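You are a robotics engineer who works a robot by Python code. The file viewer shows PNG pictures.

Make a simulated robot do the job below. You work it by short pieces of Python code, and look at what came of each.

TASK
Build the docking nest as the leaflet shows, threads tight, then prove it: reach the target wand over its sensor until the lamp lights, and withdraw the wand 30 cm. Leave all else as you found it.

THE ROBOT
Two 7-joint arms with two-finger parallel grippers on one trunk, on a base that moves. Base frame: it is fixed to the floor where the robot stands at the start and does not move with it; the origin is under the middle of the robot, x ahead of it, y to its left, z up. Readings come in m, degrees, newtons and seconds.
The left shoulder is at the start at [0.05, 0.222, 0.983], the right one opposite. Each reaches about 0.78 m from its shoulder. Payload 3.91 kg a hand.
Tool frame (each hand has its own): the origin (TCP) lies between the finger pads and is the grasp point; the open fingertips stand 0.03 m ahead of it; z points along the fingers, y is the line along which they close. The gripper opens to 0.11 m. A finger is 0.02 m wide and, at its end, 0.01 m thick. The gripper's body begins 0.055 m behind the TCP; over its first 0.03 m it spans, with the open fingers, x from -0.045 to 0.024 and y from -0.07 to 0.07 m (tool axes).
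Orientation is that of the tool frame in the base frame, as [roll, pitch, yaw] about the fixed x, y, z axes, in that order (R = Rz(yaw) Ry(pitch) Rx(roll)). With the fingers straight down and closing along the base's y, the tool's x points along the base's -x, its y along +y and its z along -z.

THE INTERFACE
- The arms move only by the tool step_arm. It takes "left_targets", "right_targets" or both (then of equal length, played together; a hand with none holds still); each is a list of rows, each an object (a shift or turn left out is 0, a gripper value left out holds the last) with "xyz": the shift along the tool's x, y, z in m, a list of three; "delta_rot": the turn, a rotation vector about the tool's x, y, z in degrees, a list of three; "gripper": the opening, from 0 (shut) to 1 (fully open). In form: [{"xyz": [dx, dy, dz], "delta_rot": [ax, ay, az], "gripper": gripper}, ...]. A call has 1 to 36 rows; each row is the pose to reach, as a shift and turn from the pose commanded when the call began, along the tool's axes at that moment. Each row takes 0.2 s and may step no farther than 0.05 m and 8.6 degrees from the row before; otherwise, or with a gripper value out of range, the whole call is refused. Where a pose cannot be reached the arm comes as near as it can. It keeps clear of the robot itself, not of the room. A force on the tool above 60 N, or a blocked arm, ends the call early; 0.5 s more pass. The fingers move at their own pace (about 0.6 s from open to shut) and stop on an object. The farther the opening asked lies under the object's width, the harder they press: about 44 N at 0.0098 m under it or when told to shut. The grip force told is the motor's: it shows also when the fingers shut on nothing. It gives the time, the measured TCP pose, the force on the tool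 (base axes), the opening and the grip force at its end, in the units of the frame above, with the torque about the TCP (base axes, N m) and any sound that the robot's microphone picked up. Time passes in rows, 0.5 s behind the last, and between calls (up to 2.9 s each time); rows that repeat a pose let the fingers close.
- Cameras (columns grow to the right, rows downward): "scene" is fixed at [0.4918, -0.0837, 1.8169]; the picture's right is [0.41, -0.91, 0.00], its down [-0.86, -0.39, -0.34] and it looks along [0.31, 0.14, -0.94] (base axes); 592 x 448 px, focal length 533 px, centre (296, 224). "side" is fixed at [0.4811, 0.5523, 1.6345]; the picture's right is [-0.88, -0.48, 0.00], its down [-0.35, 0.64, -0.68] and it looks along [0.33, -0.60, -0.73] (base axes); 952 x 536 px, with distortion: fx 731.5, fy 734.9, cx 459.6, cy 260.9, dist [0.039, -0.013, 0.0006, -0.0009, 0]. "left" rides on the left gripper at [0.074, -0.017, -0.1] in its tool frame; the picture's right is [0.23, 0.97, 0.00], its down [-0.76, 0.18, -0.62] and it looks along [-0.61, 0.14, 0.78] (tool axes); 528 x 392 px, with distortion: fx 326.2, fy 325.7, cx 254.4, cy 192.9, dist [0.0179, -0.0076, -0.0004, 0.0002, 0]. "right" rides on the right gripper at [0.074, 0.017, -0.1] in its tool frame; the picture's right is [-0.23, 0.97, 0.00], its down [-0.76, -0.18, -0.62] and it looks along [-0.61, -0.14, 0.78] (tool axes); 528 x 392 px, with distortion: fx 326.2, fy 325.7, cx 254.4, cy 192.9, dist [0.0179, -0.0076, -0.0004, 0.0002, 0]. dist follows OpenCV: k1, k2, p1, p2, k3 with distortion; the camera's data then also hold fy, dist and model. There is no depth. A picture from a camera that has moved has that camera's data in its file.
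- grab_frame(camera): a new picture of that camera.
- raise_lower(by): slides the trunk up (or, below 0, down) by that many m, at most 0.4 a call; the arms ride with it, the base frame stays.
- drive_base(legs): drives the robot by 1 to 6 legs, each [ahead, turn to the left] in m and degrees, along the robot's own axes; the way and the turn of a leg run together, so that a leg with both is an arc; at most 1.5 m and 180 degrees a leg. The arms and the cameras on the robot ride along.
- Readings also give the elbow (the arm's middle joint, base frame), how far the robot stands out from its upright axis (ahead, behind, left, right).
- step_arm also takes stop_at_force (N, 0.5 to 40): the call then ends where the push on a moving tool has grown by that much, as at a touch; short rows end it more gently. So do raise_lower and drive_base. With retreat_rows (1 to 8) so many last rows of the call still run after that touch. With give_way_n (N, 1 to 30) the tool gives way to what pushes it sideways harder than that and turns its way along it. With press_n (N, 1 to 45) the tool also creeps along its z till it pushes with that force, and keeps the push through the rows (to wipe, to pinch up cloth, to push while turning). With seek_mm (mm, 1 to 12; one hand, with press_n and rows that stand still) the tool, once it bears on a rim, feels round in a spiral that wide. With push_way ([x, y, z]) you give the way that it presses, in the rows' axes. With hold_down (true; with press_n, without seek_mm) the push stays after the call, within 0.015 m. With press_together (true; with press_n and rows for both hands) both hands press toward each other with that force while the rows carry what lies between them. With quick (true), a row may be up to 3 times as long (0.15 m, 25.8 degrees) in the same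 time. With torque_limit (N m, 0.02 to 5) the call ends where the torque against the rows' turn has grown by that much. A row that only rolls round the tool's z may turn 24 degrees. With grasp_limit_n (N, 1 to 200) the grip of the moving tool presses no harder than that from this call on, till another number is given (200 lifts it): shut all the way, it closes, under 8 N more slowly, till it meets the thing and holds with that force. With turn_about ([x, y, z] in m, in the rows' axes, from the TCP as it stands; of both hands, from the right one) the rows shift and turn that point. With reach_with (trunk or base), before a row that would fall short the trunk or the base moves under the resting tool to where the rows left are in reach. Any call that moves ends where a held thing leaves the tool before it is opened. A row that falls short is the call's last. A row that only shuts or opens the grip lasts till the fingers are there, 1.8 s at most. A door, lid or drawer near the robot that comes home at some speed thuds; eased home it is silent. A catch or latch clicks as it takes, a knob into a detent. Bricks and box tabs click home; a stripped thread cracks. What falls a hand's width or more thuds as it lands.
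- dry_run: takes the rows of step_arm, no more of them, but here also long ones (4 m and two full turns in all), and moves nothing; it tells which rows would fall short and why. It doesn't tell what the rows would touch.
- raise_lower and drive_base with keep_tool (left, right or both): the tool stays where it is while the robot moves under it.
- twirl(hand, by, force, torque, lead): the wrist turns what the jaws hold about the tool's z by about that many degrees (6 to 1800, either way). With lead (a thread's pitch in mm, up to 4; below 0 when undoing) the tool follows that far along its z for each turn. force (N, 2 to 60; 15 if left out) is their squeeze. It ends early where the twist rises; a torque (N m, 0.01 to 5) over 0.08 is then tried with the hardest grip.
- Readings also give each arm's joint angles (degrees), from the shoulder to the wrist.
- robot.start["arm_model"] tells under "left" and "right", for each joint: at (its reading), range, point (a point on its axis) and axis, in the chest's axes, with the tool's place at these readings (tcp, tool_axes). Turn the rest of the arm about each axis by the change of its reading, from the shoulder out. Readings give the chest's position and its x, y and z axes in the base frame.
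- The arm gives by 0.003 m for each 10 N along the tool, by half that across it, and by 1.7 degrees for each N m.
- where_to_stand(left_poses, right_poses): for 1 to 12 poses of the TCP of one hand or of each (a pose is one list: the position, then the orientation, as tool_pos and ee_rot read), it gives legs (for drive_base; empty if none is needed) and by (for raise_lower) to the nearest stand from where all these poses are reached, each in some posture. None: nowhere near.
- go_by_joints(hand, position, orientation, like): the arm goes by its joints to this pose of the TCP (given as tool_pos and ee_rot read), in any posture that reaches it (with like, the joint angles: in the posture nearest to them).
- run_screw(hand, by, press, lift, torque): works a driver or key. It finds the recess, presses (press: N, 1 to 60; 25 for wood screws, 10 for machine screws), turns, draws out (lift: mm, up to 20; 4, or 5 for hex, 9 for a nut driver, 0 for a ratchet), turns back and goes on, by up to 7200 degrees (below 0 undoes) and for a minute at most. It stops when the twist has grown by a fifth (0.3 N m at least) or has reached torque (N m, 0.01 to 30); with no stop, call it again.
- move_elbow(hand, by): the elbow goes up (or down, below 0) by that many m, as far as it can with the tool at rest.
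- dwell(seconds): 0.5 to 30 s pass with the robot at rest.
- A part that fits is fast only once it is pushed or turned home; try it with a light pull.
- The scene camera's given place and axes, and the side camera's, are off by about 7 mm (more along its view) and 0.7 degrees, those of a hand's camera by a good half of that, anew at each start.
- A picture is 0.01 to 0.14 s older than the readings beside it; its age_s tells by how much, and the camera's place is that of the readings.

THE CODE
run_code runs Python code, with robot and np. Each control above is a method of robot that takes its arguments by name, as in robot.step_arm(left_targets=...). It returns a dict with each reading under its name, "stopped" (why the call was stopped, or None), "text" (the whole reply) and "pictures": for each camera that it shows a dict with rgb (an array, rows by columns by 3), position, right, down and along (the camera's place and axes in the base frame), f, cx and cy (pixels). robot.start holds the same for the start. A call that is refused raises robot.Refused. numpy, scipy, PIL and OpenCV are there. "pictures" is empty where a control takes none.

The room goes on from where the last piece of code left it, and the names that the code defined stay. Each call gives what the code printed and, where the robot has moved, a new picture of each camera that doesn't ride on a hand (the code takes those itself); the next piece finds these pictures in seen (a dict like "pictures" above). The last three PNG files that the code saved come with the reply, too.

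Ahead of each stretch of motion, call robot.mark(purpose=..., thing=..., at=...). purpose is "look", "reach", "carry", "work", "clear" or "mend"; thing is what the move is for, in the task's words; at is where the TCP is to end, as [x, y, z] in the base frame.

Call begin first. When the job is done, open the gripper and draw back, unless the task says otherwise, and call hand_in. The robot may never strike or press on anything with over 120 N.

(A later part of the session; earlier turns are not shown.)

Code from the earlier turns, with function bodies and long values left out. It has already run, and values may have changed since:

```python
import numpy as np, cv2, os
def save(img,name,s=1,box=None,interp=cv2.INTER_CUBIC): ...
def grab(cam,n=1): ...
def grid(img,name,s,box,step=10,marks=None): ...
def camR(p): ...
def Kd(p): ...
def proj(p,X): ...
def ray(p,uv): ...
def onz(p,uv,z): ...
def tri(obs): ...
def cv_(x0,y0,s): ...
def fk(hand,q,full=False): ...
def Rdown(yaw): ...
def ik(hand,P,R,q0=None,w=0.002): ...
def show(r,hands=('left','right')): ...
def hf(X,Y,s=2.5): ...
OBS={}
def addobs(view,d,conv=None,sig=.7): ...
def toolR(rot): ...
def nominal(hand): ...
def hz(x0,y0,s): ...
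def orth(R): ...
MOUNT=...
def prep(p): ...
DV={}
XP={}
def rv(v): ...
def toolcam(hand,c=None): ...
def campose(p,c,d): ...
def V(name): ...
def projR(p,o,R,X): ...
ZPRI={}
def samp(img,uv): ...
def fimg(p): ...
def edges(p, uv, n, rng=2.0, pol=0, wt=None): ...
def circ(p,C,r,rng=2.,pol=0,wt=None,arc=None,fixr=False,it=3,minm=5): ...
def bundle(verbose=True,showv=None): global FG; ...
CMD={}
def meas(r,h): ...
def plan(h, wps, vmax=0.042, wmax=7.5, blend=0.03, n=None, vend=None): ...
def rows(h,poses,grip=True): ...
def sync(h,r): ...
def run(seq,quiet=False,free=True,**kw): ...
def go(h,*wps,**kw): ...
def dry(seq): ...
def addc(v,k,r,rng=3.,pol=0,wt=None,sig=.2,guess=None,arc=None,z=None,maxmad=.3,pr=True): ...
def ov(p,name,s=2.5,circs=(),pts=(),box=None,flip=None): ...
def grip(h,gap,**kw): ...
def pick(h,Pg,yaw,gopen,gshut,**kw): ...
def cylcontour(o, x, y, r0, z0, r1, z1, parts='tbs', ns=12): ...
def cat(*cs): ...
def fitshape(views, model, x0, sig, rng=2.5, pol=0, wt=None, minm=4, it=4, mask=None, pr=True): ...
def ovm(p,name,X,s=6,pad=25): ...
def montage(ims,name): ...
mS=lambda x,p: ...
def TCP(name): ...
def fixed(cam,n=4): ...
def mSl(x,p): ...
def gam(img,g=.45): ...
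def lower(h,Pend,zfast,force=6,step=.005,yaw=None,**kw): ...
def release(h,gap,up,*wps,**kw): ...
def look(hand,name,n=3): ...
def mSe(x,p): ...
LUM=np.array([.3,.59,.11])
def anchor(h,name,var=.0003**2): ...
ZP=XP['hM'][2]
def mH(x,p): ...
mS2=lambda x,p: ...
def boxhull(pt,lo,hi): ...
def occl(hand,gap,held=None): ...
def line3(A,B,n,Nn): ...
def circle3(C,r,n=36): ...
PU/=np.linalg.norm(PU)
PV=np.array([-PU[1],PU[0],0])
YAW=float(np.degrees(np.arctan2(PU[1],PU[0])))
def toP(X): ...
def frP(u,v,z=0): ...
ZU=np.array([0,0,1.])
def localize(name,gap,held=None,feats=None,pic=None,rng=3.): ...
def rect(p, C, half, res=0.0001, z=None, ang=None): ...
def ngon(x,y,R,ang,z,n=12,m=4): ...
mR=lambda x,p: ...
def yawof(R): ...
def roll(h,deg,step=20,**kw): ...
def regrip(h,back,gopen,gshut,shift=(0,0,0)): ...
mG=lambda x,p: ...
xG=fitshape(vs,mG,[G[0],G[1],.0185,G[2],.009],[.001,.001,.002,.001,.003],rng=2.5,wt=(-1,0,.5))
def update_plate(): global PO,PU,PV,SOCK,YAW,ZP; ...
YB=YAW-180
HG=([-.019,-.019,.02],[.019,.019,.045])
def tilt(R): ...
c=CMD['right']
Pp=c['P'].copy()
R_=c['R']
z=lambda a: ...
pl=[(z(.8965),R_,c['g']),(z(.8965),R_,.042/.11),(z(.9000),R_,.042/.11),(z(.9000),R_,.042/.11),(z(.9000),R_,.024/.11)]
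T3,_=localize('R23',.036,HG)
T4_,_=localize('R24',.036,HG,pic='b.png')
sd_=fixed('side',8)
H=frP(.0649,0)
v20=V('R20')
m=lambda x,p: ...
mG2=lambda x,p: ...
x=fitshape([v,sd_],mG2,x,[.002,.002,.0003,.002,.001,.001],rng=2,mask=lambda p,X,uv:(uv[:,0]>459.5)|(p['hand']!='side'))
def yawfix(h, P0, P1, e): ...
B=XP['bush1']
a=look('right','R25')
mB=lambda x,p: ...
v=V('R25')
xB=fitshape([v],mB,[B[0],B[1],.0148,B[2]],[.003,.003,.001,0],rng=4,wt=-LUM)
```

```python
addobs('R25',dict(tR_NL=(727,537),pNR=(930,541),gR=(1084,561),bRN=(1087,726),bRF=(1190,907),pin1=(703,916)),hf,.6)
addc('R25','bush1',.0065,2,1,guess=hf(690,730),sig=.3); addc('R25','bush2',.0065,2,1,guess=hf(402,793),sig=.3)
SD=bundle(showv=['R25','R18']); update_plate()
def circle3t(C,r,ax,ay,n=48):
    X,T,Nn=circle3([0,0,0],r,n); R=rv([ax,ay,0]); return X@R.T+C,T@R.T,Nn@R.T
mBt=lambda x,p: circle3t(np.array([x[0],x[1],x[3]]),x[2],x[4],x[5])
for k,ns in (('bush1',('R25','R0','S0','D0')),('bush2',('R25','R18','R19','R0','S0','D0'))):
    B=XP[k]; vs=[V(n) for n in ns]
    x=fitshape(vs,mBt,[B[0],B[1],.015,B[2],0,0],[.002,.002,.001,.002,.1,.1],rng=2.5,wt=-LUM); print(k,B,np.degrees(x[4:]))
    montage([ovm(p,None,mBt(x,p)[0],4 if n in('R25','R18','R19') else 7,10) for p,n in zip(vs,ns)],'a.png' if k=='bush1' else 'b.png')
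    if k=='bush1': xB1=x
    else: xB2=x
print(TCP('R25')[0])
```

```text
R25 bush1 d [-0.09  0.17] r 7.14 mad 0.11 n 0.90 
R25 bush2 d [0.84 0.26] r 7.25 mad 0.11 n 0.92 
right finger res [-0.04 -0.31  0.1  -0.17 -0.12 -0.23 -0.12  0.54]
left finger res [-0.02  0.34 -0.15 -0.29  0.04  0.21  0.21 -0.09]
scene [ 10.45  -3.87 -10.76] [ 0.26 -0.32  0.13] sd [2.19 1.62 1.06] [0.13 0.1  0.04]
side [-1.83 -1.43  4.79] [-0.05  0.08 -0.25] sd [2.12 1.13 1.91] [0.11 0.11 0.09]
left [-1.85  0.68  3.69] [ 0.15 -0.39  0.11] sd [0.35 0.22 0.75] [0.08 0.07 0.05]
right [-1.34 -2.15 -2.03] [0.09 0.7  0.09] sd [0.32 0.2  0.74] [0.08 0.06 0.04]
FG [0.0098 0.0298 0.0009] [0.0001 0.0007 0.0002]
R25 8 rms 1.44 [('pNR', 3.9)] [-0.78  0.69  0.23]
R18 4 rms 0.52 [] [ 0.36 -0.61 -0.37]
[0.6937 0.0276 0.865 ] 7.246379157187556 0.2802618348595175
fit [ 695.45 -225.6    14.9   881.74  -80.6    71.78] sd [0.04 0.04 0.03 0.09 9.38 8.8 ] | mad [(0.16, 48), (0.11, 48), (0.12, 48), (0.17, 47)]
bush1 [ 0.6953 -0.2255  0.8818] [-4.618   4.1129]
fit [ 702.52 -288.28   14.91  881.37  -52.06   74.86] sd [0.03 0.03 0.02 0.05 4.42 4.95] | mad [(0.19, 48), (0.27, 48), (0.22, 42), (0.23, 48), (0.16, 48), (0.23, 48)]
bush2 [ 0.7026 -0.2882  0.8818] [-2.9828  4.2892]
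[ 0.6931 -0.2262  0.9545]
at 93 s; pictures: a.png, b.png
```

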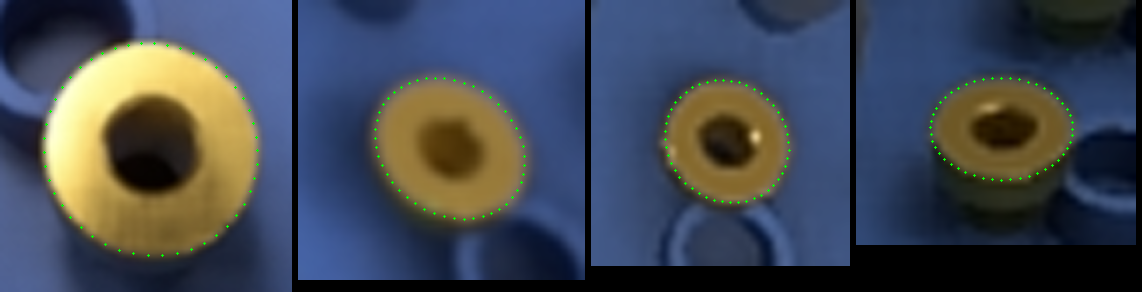

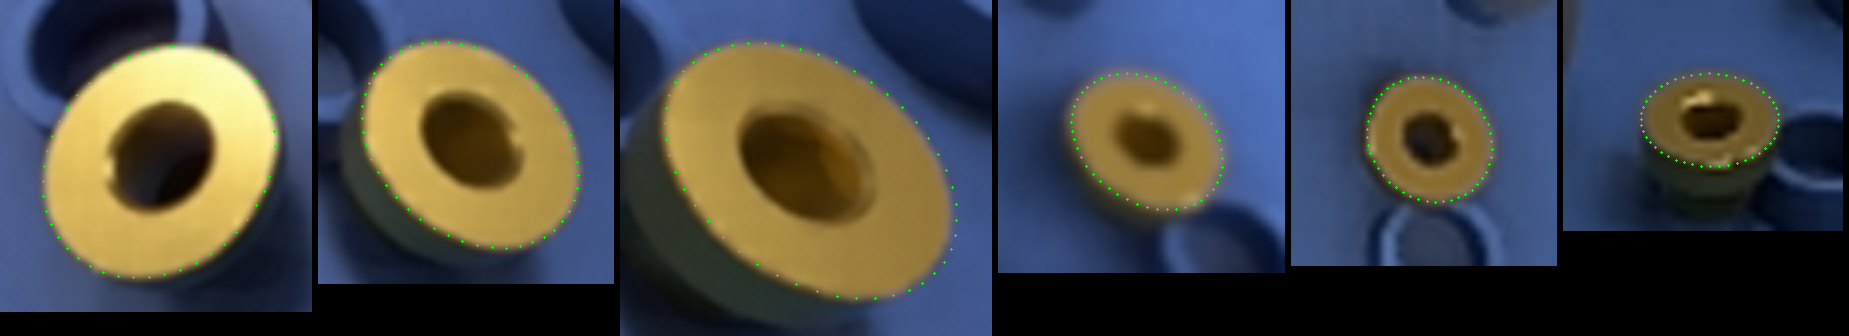

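```python
OBS.pop(('R25','pNR')); ZPRI['hM']=(.8659,.0003)
SD=bundle(showv=['R25','R18']); update_plate(); YB=YAW-180
print(TCP('R25')[0]); d_=DV['R25'].copy()
localize('R25',.046,feats=['eN','eR'],pic='a.png'); DV['R25']=d_
for k,ns in (('bush1',('R25','R0','S0','D0')),('bush2',('R25','R18','R19','R0','S0','D0'))):
    B=XP[k]; vs=[V(n) for n in ns]
    x=fitshape(vs,mBt,[B[0],B[1],.015,B[2],-.06,.07],[.002,.002,.001,.002,.1,.1],rng=2.5,wt=-LUM); print(k,B,np.degrees(x[4:]))
    if k=='bush1': xB1=x
    else: xB2=x
```

```text
right finger res [-0.04 -0.34  0.1  -0.2  -0.11 -0.25 -0.12  0.51]
left finger res [-0.03  0.33 -0.15 -0.3   0.04  0.2   0.2  -0.09]
scene [ 10.43  -3.6  -10.21] [ 0.26 -0.3   0.13] sd [2.19 1.61 0.89] [0.13 0.1  0.04]
side [-2.02 -1.87  5.41] [-0.06  0.06 -0.24] sd [2.12 1.11 1.83] [0.11 0.11 0.09]
left [-1.75  0.68  3.12] [ 0.14 -0.39  0.11] sd [0.33 0.22 0.44] [0.07 0.07 0.05]
right [-1.24 -2.13 -2.61] [0.09 0.7  0.09] sd [0.29 0.2  0.41] [0.07 0.06 0.04]
FG [0.0098 0.0294 0.0009] [0.0001 0.0005 0.0002]
R25 7 rms 0.42 [] [-0.83  0.72  0.18]
R18 4 rms 0.54 [] [ 0.3  -0.63 -0.38]
[0.6936 0.0276 0.8658] 7.246667291430771 0.2801093181894482
[ 0.693  -0.2262  0.9544]
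R25 TCP [ 0.693  -0.2265  0.955 ] plate mm [ -32.65 -252.01   89.23] rpy [ -0.25   0.18 179.97] d [-0.87  0.4   0.76] sd [0.39 0.26 0.49] cmd-act [1.84 0.55 0.15]
    {'eN': (19, 0.11, 0.11), 'eR': (23, -0.03, 0.04)}
fit [ 695.46 -225.58   14.91  882.26  -81.71   72.26] sd [0.04 0.04 0.03 0.09 9.65 8.96] | mad [(0.16, 48), (0.11, 48), (0.12, 48), (0.18, 47)]
bush1 [ 0.6953 -0.2255  0.8823] [-4.6817  4.1404]
fit [ 702.52 -288.27   14.89  881.84  -56.15   81.84] sd [0.03 0.03 0.02 0.06 4.32 5.29] | mad [(0.16, 48), (0.27, 48), (0.28, 46), (0.23, 48), (0.17, 48), (0.25, 48)]
bush2 [ 0.7026 -0.2882  0.8823] [-3.217   4.6891]
at 93 s; pictures: a.png
```

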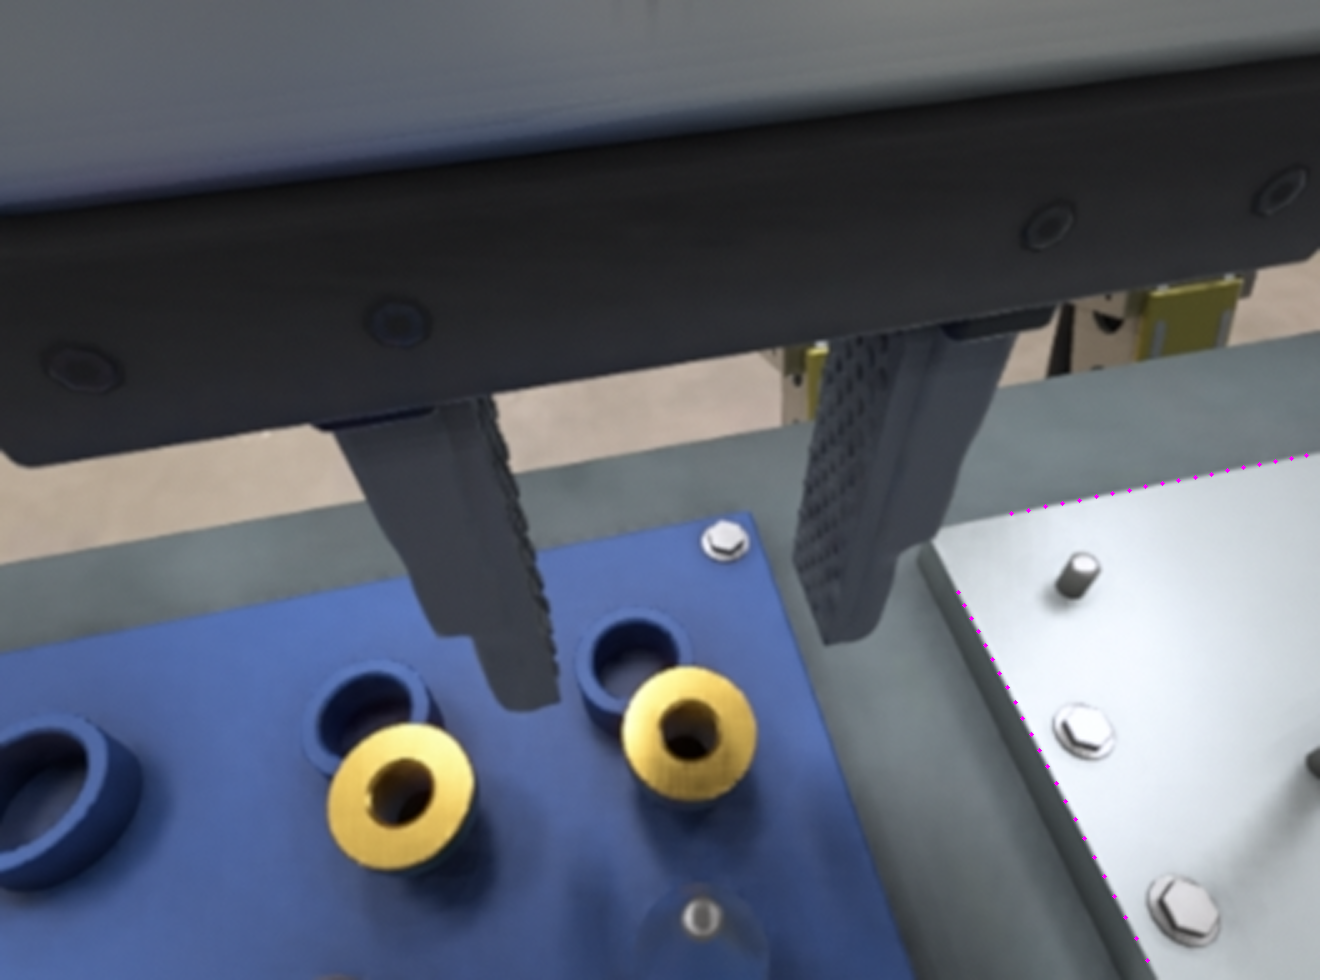

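```python
def pickt(h,top,tl,yaw,depth,gopen,gshut,app=.022):
    Rt=rv(np.r_[tl,0]); n=Rt[:,2]; R=Rt@Rdown(yaw); Pg=np.array(top)+n*(.03-depth)
    pl=plan(h,[(Pg+n*app,R,gopen),(Pg,R,gopen)],vmax=.02,blend=.008); pl+=[(pl[-1][0],pl[-1][1],gshut/.11)]
    return run({h:pl}),Pg,n
anchor('right','R25')
top=np.array([xB1[0],xB1[1],xB1[3]])
robot.mark(purpose='reach',thing='brass bush',at=list(top+[0,0,.023]))
r,Pg,n=pickt('right',top,np.radians([-4.3,4.3]),YB,.007,.044,.018)
a=look('right','R26'); save(a['rgb'][::-1,::-1],'a.png',2)
assert .025<r['right_finger_gap']<.032
K=frP(.0629,.14)
robot.mark(purpose='carry',thing='brass bush',at=[K[0],K[1],.899])
r=go('right',(Pg+n*.03,),([Pg[0]+.012,Pg[1]+.03,.99],YB),([.745,-.09,1.01],),([K[0]+.004,K[1]-.03,1.005],),([K[0],K[1],.97],),([K[0],K[1],.926],),blend=.02,vmax=.038)
b=look('right','R27'); HB=([-.016,-.016,.02],[.016,.016,.047])
T,Rr=localize('R27',.03,HB,pic='b.png'); print(tilt(Rr))
v=V('R27'); x=fitshape([v],mBt,[T[0],T[1],.0149,T[2]-.023,0,0],[.002,.002,.00005,.0007,.03,.03],rng=2.5); print(toP(x[:2])*1e3,x[3]-T[2],np.degrees(x[4:]))
ovm(v,'c.png',mBt(x,v)[0],6)
```

```text
right rows 6 err mm [ 0.5 -0.8  0.1] deg [ 0.03 -0.   -0.09]
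t=94.6 stopped=None
 right pos [ 0.6977 -0.2247  0.9052] rot [176.3   4.8   7. ] F [-0.4 -0.2 -0.5] M [ 0.01 -0.01  0.03] gap 0.0281 gf 43.6 q [  64.   69.  -77.  121. -102.   91.   51.]
  >> right joints allow a turn about the tool's z of: [120.0, -220.0]
right rows 16 err mm [ 1.8  0.1 -0.9] deg [-0.2  -0.03 -0.05]
t=98.1 stopped=None
 right pos [0.7401 0.1745 0.9251] rot [179.8   0.    7.2] F [ 0.7  0.1 -1.3] M [0.   0.01 0.01] gap 0.0281 gf 43.7 q [  79.   -5.  -88.   70. -101.   90.   75.]
  >> right joints allow a turn about the tool's z of: [100.0, -240.0]
R27 TCP [0.7401 0.1749 0.9253] plate mm [ 64.72 140.29  59.49] rpy [  0.13   0.2  179.94] d [-0.12  0.34 -0.01] sd [0.14 0.13 0.27] cmd-act [-1.37 -0.49  0.51]
    {'eF': (25, -0.02, 0.07), 'sLI': (51, -0.04, 0.06), 'eL': (14, 0.05, 0.06)}
(array([-0.13,  0.08]), -172.81)
fit [737.94 174.85  14.87 900.78  41.89   6.57] sd [ 0.47  0.06  0.06  0.81 12.52 10.49] | mad [(0.22, 39)]
[ 62.5498 140.4825] -0.024502394842400244 [2.3998 0.3763]
at 98 s; pictures: scene, side, a.png, b.png, c.png
```

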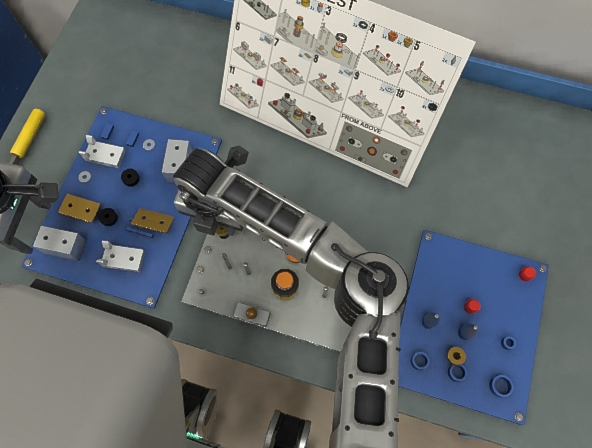

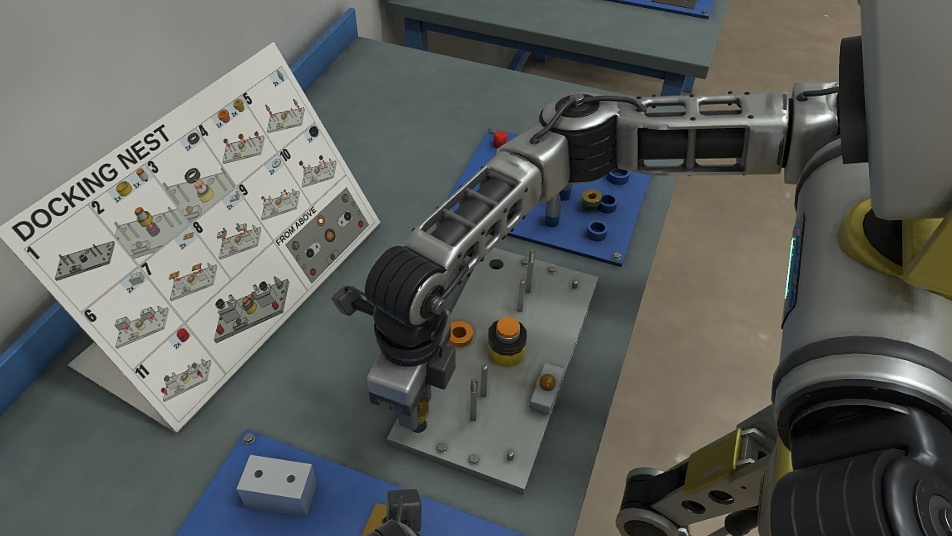

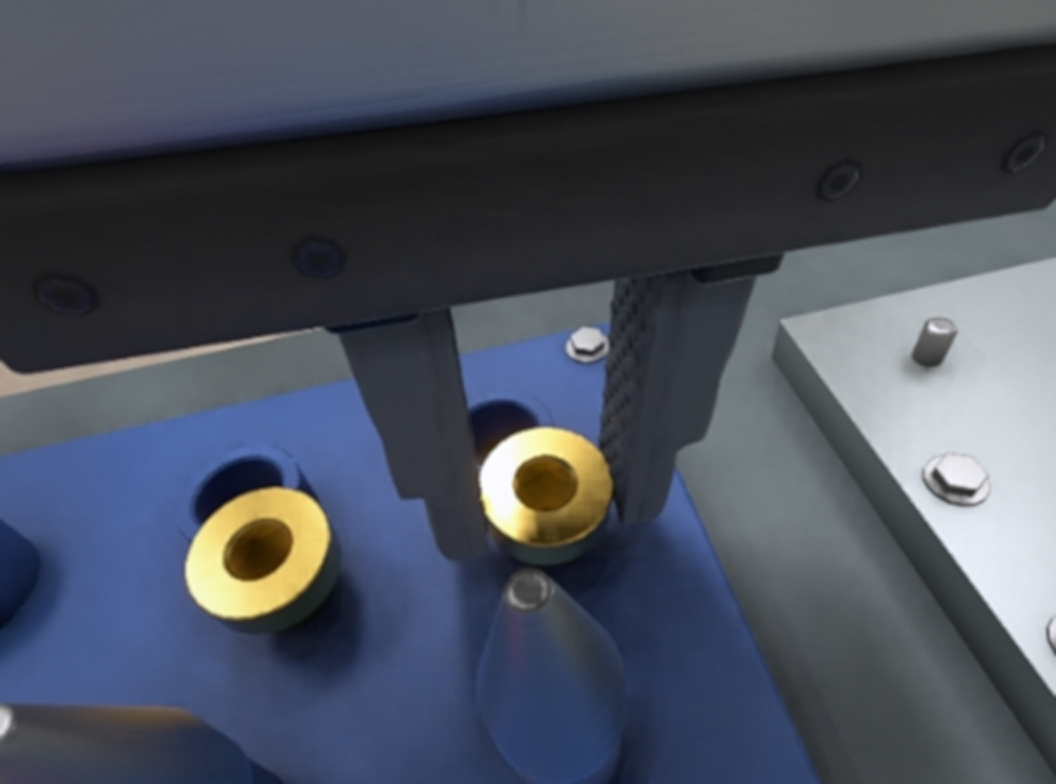

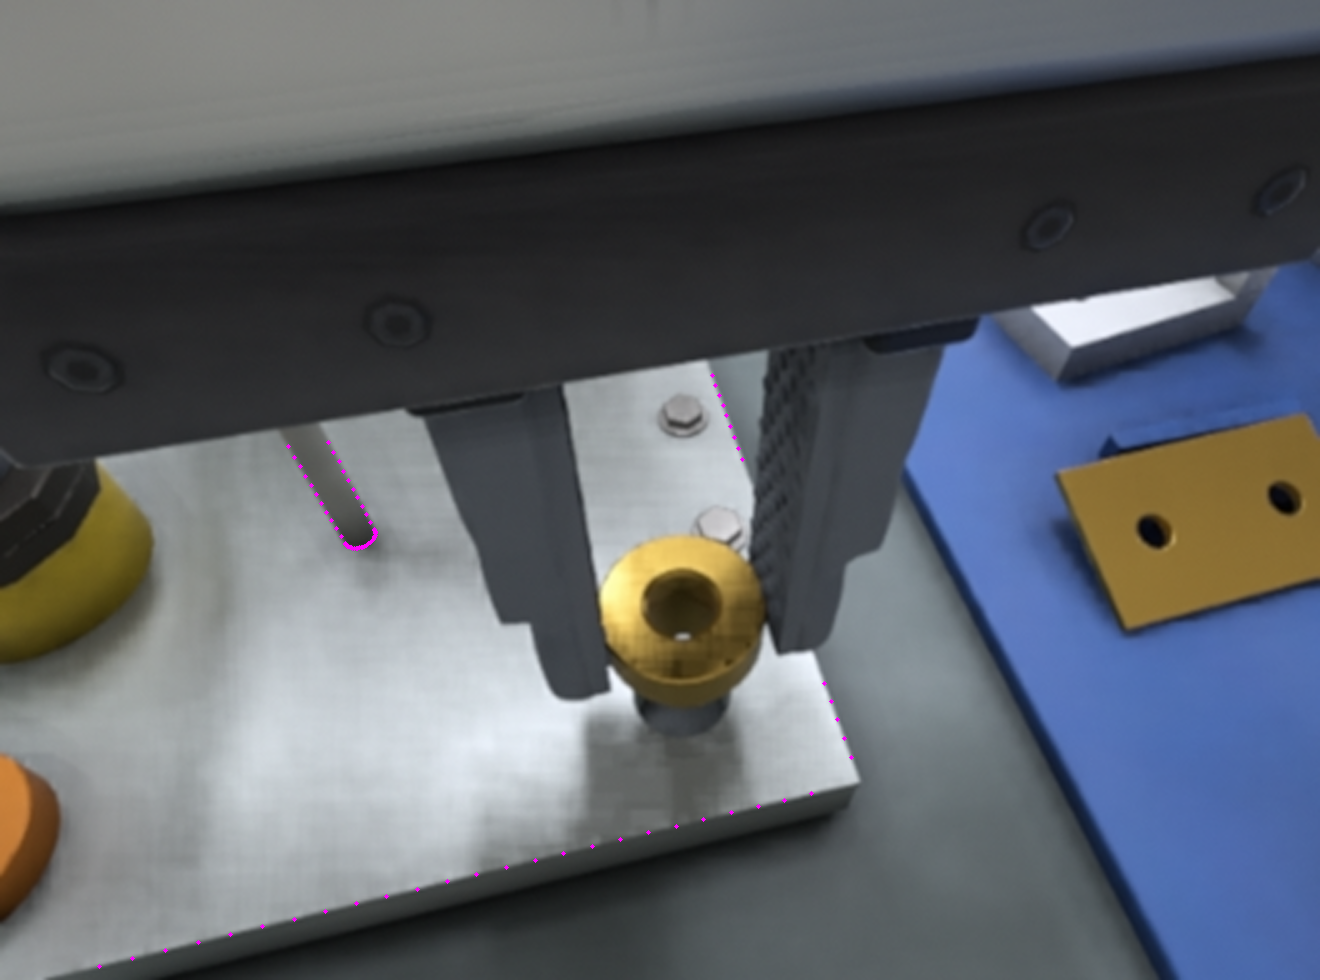

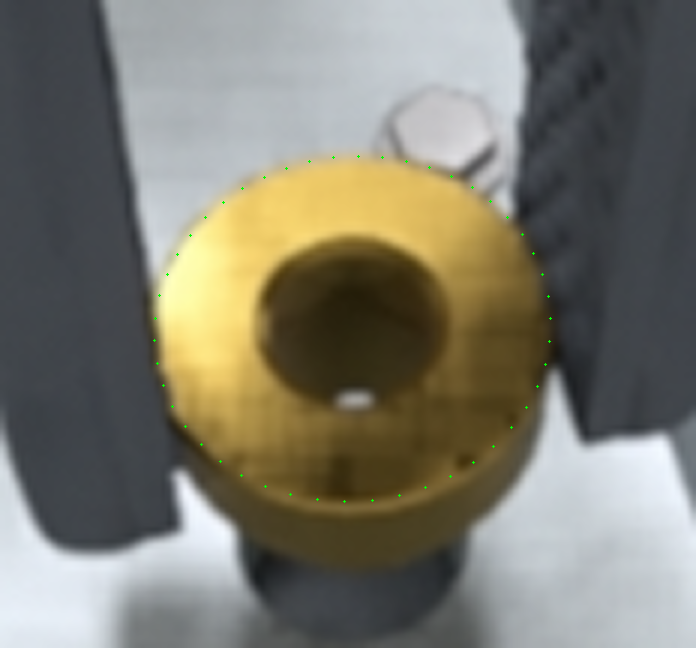

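```python
sd_=fixed('side',8)
mG3=lambda x,p: cylcontour(p['position'],x[0],x[1],x[2],x[3]-x[4],x[2],x[3],'tbs',ns=6)
def sidemask(Tc,Rc,gap):
    def f(p,X,uv):
        if p['hand'] in MOUNT: return np.ones(len(uv),bool)
        H,W=p['rgb'].shape[:2]; m=np.zeros((H,W),np.uint8)
        s=np.sign((p['position']-Tc)@Rc[:,1]); a,b=sorted([s*gap/2,s*(gap/2+.012)])
        for lo,hi in (([-.0105,a,-.05],[.0105,b,.03]),([-.045,-.07,-.12],[.024,.07,-.055])):
            c=np.array([[x,y,z] for x in (lo[0],hi[0]) for y in (lo[1],hi[1]) for z in (lo[2],hi[2])])@Rc.T+Tc
            cv2.fillConvexPoly(m,cv2.convexHull(np.round(proj(p,c)).astype(np.int32)),1)
        m=cv2.dilate(m,np.ones((3,3),np.uint8))
        return m[np.round(uv[:,1]).astype(int),np.round(uv[:,0]).astype(int)]==0
    return f
for vs in ([v],[v,sd_]):
    x=fitshape(vs,mG3,[T[0]-.001,T[1],.015,T[2]-.023,.0095],[.002,.002,.0001,.0007,.001],rng=2.,mask=sidemask(T,Rr,.03)); print(toP(x[:2])*1e3,x[3]-T[2])
montage([ovm(p,None,mG3(x,p)[0],s,14) for p,s in ((v,6),(sd_,14))],'a.png')
addc('R26','bush2',.0065,3,1,sig=.3); addobs('R26',dict(tR_NL=(588,340),gR=(939,326),bRN=(961,472),pin1=(530,588)),lambda X,Y:hf(X,Y,2),.6)
SD=bundle(verbose=False); T26,R26=TCP('R26'); print(T26,R26.T@(top-T26)*1e3)
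x26=fitshape([V('R26')],mBt,xB1,[.002,.002,0,0,.01,.01],rng=2.5,wt=-LUM); print(R26.T@(x26[[0,1,3]]-T26)*1e3)
```

```text
fit [738.66 175.    14.64 902.03  11.45] sd [0.45 0.05 0.09 0.75 0.29] | mad [(0.19, 63)]
[ 63.2797 140.5462] -0.0232547281344766
fit [738.66 175.    14.64 902.03  11.45] sd [0.45 0.05 0.09 0.75 0.29] | mad [(0.19, 63), None]
[ 63.2797 140.5462] -0.0232547281344766
R26 bush2 d [0.93 1.04] r 6.86 mad 0.18 n 0.68 
[ 0.6973 -0.2242  0.9047] [-0.1479 -0.3118 22.5154]
fit [ 695.1  -225.84   14.91  882.26 -102.41  109.28] sd [0.04 0.05 0.   0.   8.31 4.9 ] | mad [(0.12, 45)]
[-0.5312 -0.1061 22.5615]
at 98 s; pictures: a.png
```

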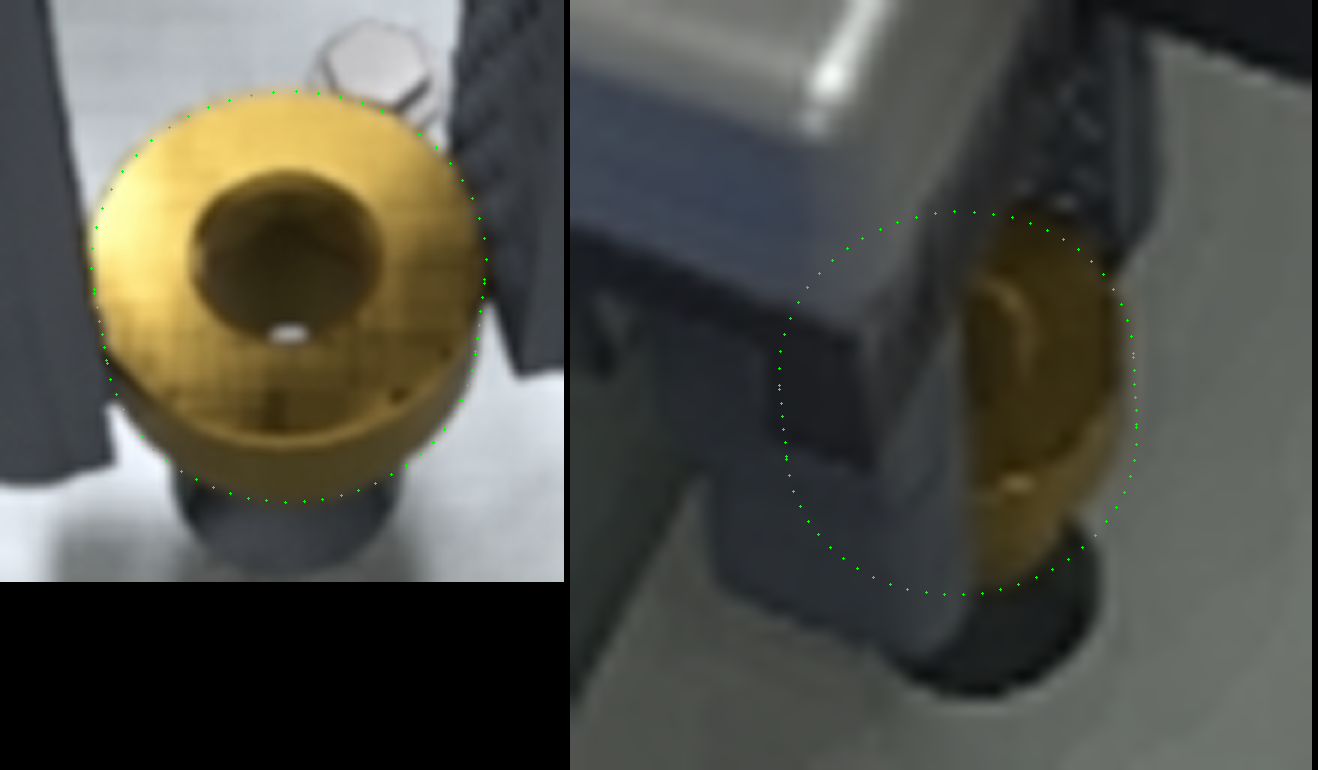

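```python
anchor('right','R27')
tg=T-.0014*PU-.0004*PV; tg[2]=.887
robot.mark(purpose='work',thing='brass bush',at=[tg[0],tg[1],.899])
r=lower('right',tg,1,force=15,step=.004,yaw=YB)
b=look('right','R28'); T,Rr=localize('R28',.03,HB,pic='b.png')
v=V('R28'); x=fitshape([v],mG3,[T[0]-.0005,T[1],.015,T[2]-.0226,.0095],[.002,.002,.0001,.0005,.001],rng=2.); print(toP(x[:2])*1e3,x[3]-ZP)
```

```text
right rows 10 err mm [ 0.2 -1.3 11. ] deg [-0.19 -0.12 -0.05]
t=100.8 stopped=stopped in row 10 (right hand): the force on the tool changed by as much as was asked; the commanded pose now lies on the row's line, as far along as the tool got
 right pos [0.739  0.1731 0.898 ] rot [179.8  -0.1   7.2] F [-0.1 -0.9  0.9] M [ 0.02 -0.03  0.04] gap 0.0281 gf 43.6 q [  77.   -5.  -90.   69. -103.   87.   74.]
  >> right joints allow a turn about the tool's z of: [100.0, -240.0] | stopped in row 10 (right hand): the force on the tool changed by as much as was asked; the commanded pose now lies on the row's line, as far along as the tool got
R28 TCP [0.7386 0.1743 0.8975] plate mm [ 63.13 139.85  31.74] rpy [ -0.24   0.23 179.99] d [-0.54  0.57 -0.51] sd [0.14 0.14 0.26] cmd-act [0.18 0.06 0.47]
    {'eF': (24, -0.05, 0.08), 'sLI': (35, 0.07, 0.11), 'eL': (4, -0.04, 0.04)}
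fit [737.32 174.27  14.57 874.84  12.03] sd [0.31 0.05 0.08 0.51 0.35] | mad [(0.31, 64)]
[ 61.8613 139.9826] 0.009043597491964372
at 101 s; pictures: scene, side, b.png
```

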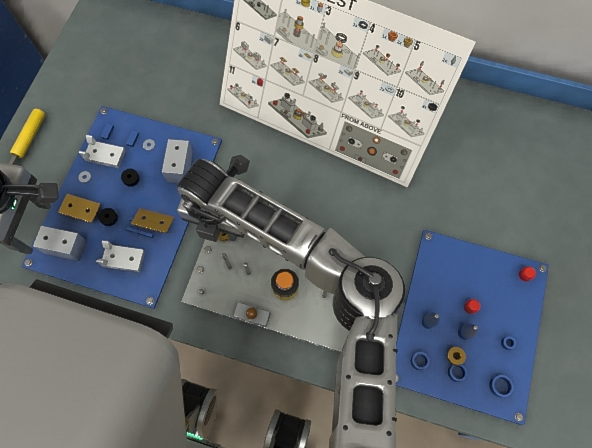

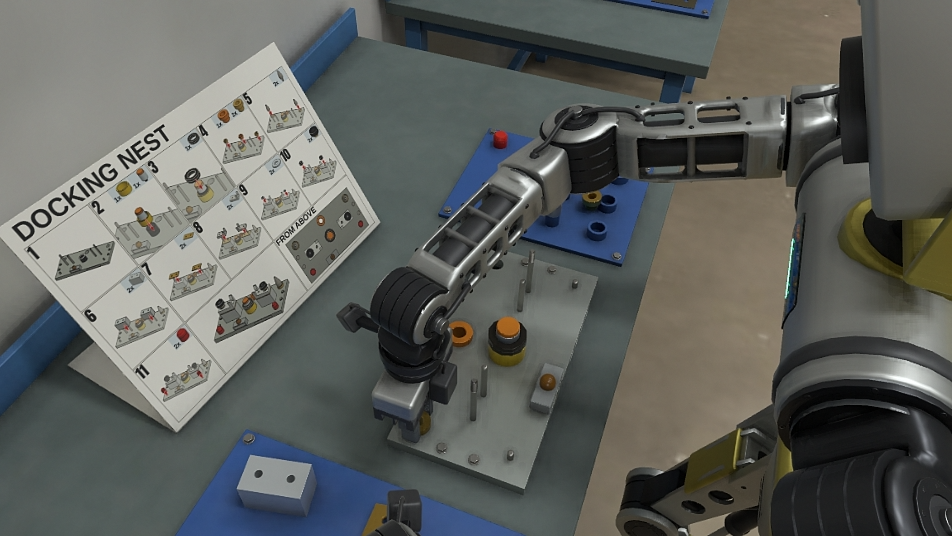

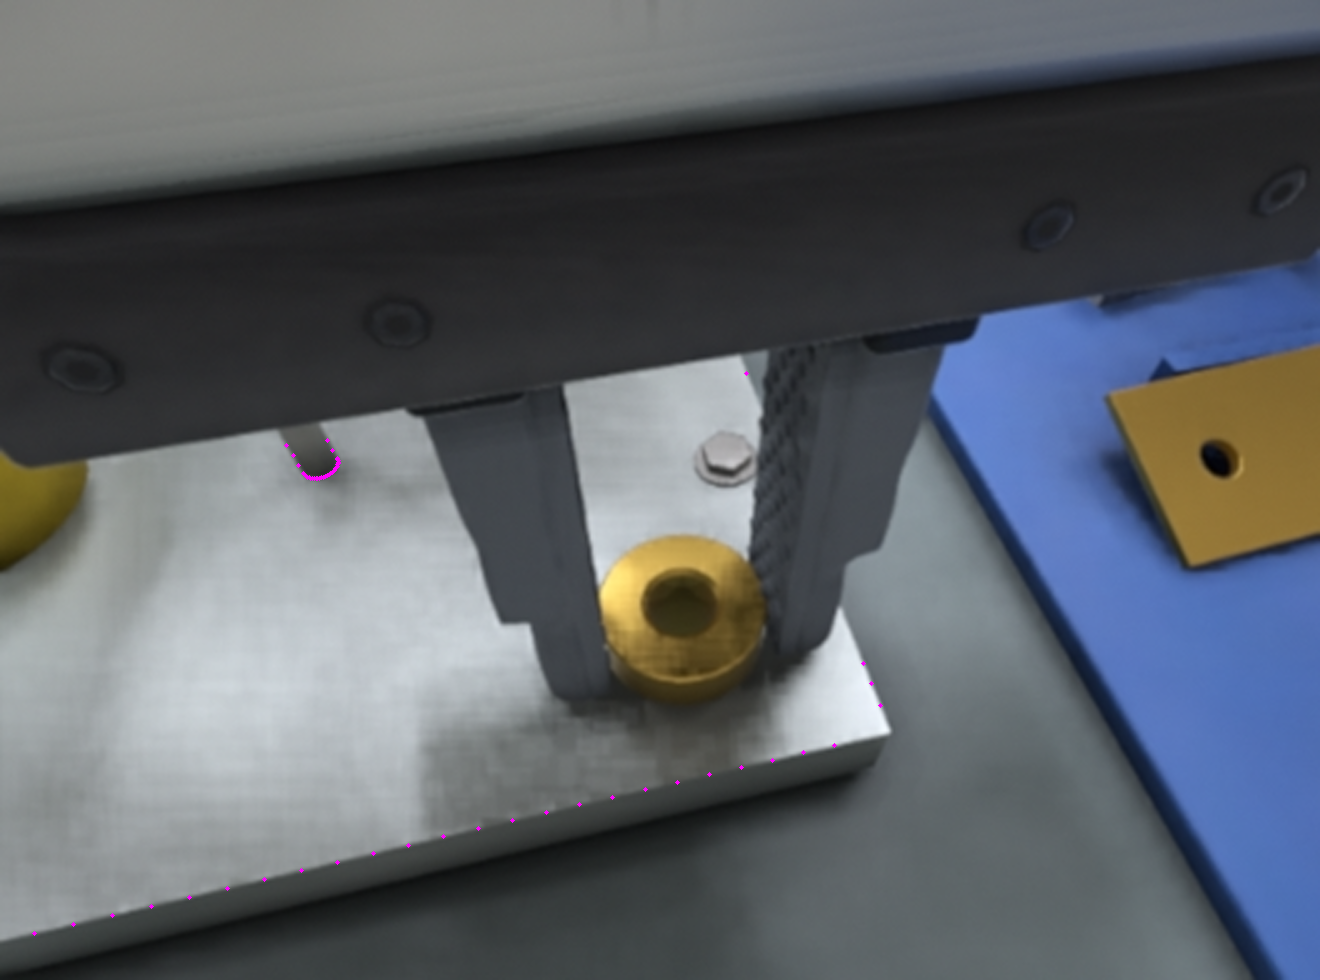

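```python
anchor('right','R28'); CMD['right']['R']=orth(Rr)
top=np.array([xB2[0],xB2[1],xB2[3]]); tl=np.radians([-3.3,4.7]); Rt=rv(np.r_[tl,0]); n=Rt[:,2]
robot.mark(purpose='reach',thing='brass bush',at=list(top+n*.023))
r=release('right',.042,.085,([.745,.08,1.0],),([.72,-.20,1.0],),(top+n*.11,Rt@Rdown(YB),.044),(top+n*.055,),blend=.025)
a=look('right','R29'); save(a['rgb'][::-1,::-1],'a.png',2)
v=V('R29'); x=fitshape([v],mBt,xB2,[.003,.003,0,0,.01,.01],rng=4,wt=-LUM); T,Rr=TCP('R29'); print(T,CMD['right']['P'],(x-xB2)[:2]*1e3)
ovm(v,'b.png',mBt(x,v)[0],5)
```

```text
right rows 18 err mm [ 0.4 -1.7 -1.9] deg [0.47 0.18 0.13]
t=105.2 stopped=None
 right pos [ 0.7074 -0.2868  0.9347] rot [177.8   5.2   7.3] F [ 0.1 -0.2  0. ] M [ 0.05 -0.02  0.01] gap 0.0434 gf 0.1 q [ 71.  79. -79. 117. -95.  90.  38.]
  >> right joints allow a turn about the tool's z of: [130.0, -210.0]
fit [ 702.26 -288.95   14.89  881.84  -56.89   89.3 ] sd [0.04 0.04 0.   0.   7.03 5.5 ] | mad [(0.06, 48)]
[ 0.7067 -0.2867  0.9346] [ 0.7071 -0.2855  0.9362] [-0.2602 -0.6767]
at 105 s; pictures: scene, side, a.png, b.png
```

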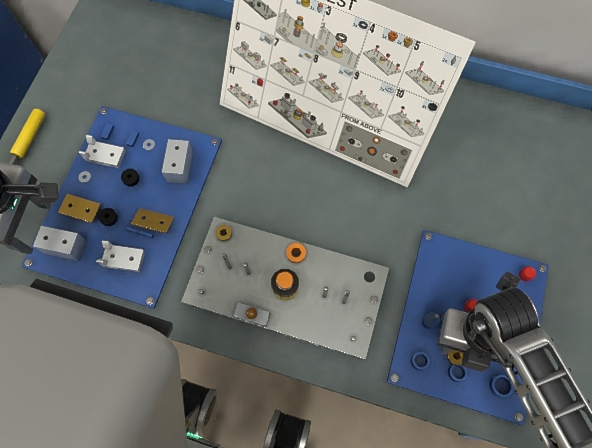

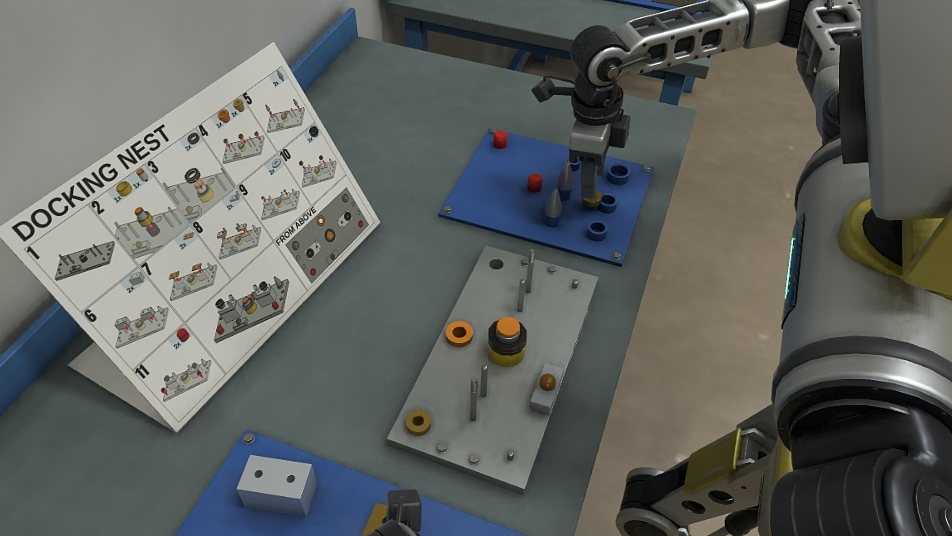

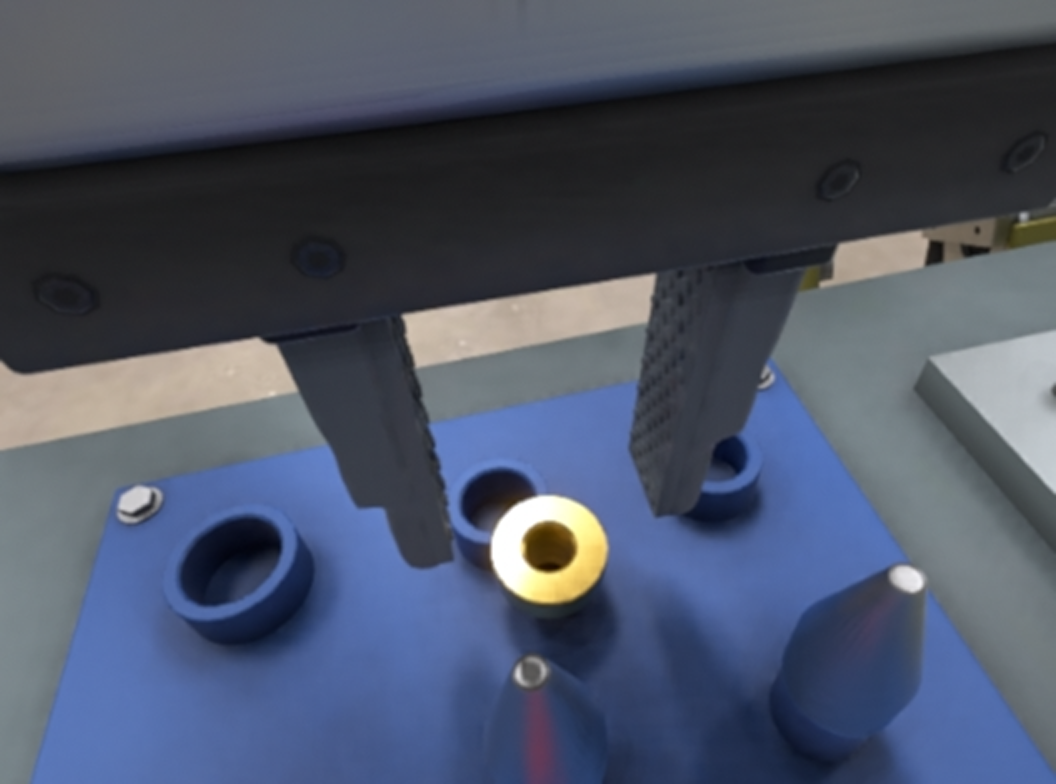

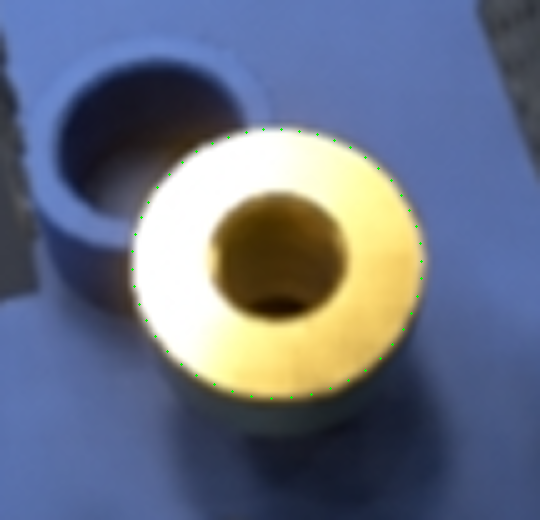

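```python
addc('R29','bush2',.0068,3,1,sig=.3); addobs('R29',dict(tR_NR=(137,499),pin1=(908,579),pin2=(532,670)),lambda X,Y:hf(X,Y,2),.6)
SD=bundle(verbose=False); update_plate()
v=V('R29'); x=fitshape([v],mBt,xB2,[.003,.003,0,0,.01,.01],rng=4,wt=-LUM); T,Rr=TCP('R29'); print(T,(x-xB2)[:2]*1e3)
top=x[[0,1,3]]; anchor('right','R29')
r,Pg,n=pickt('right',top,np.radians([-3.3,4.9]),YB,.007,.044,.018,app=.012)
a=look('right','R30')
assert .025<r['right_finger_gap']<.032
K=frP(.0629,-.14)
robot.mark(purpose='carry',thing='brass bush',at=[K[0],K[1],.898])
r=go('right',(Pg+n*.035,),([Pg[0]+.010,Pg[1]+.015,.99],YB),([K[0]-.006,K[1]-.03,.995],),([K[0],K[1],.96],),([K[0],K[1],.926],),blend=.018,vmax=.034)
b=look('right','R31')
T,Rr=localize('R31',.03,HB,pic='b.png'); print(tilt(Rr))
v=V('R31'); x=fitshape([v],mG3,[T[0],T[1],.0147,T[2]-.0226,.0115],[.002,.002,.0001,.0003,.001],rng=2.); print(toP(x[:2])*1e3,x[3]-T[2])
# same image spot as the first bush?
for nme in ('R27','R28','R31'):
    Tn,Rn=TCP(nme); c=circ(V(nme),Tn+Rn@[0,0,.0226],.0068,3,1); print(nme,Rn.T@(c['C']-Tn)*1e3,c['r'],c['mad'])
```

```text
R29 bush2 d [ 1.29 -0.01] r 7.28 mad 0.19 n 0.93 
[0.6935 0.0275 0.8658] 7.24340714554239 0.2801669783113993
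fit [ 702.18 -288.45   14.89  881.84  -56.72   84.86] sd [0.04 0.04 0.   0.   6.99 5.14] | mad [(0.06, 48)]
[ 0.7065 -0.2862  0.9343] [-0.3378 -0.1753]
right rows 4 err mm [0.2 0.7 2. ] deg [ 0.08 -0.17 -0.43]
t=106.6 stopped=None
 right pos [ 0.7043 -0.2864  0.9067] rot [177.4   5.1   6.7] F [-0.3 -0.1  0.8] M [-0.03 -0.02  0.03] gap 0.0285 gf 44.0 q [ 67.  79. -81. 116. -99.  86.  39.]
  >> right joints allow a turn about the tool's z of: [130.0, -210.0]
right rows 12 err mm [-0.3  0.3 -1.4] deg [-0.3  -0.04  0.05]
t=109.4 stopped=None
 right pos [ 0.7733 -0.1032  0.9246] rot [179.7   0.    7.3] F [ 0.9 -0.2 -1.1] M [0.   0.01 0.02] gap 0.0285 gf 43.5 q [  76.   45.  -84.  105. -101.   89.   59.]
  >> right joints allow a turn about the tool's z of: [110.0, -230.0]
R31 TCP [ 0.7728 -0.1031  0.9246] plate mm [  62.16 -139.47   58.74] rpy [   0.09   -0.4  -179.99] d [-0.11  0.65 -0.06] sd [0.19 0.15 0.51] cmd-act [ 0.73 -0.36  1.1 ]
    {'eF': (28, 0.0, 0.05), 'sRO': (14, 0.02, 0.09), 'hM': (1, 0.62, 0.62), 'eR': (6, -0.24, 0.24)}
(array([-0.25, -0.06]), -172.75)
fit [ 772.86 -103.02   14.59  901.91   11.62] sd [0.19 0.04 0.05 0.31 0.27] | mad [(0.21, 68)]
[  62.2292 -139.433 ] -0.022676079182154307
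R27 [-0.8227  0.0297 22.6015] 0.007267452007906211 0.09932107320676806
R28 [-1.0555 -0.0668 22.5973] 0.007248810610414968 0.08550483328272444
R31 [ 0.4259  0.022  22.6003] 0.007197931267272554 0.06055851334221029
at 109 s; pictures: scene, side, b.png
```

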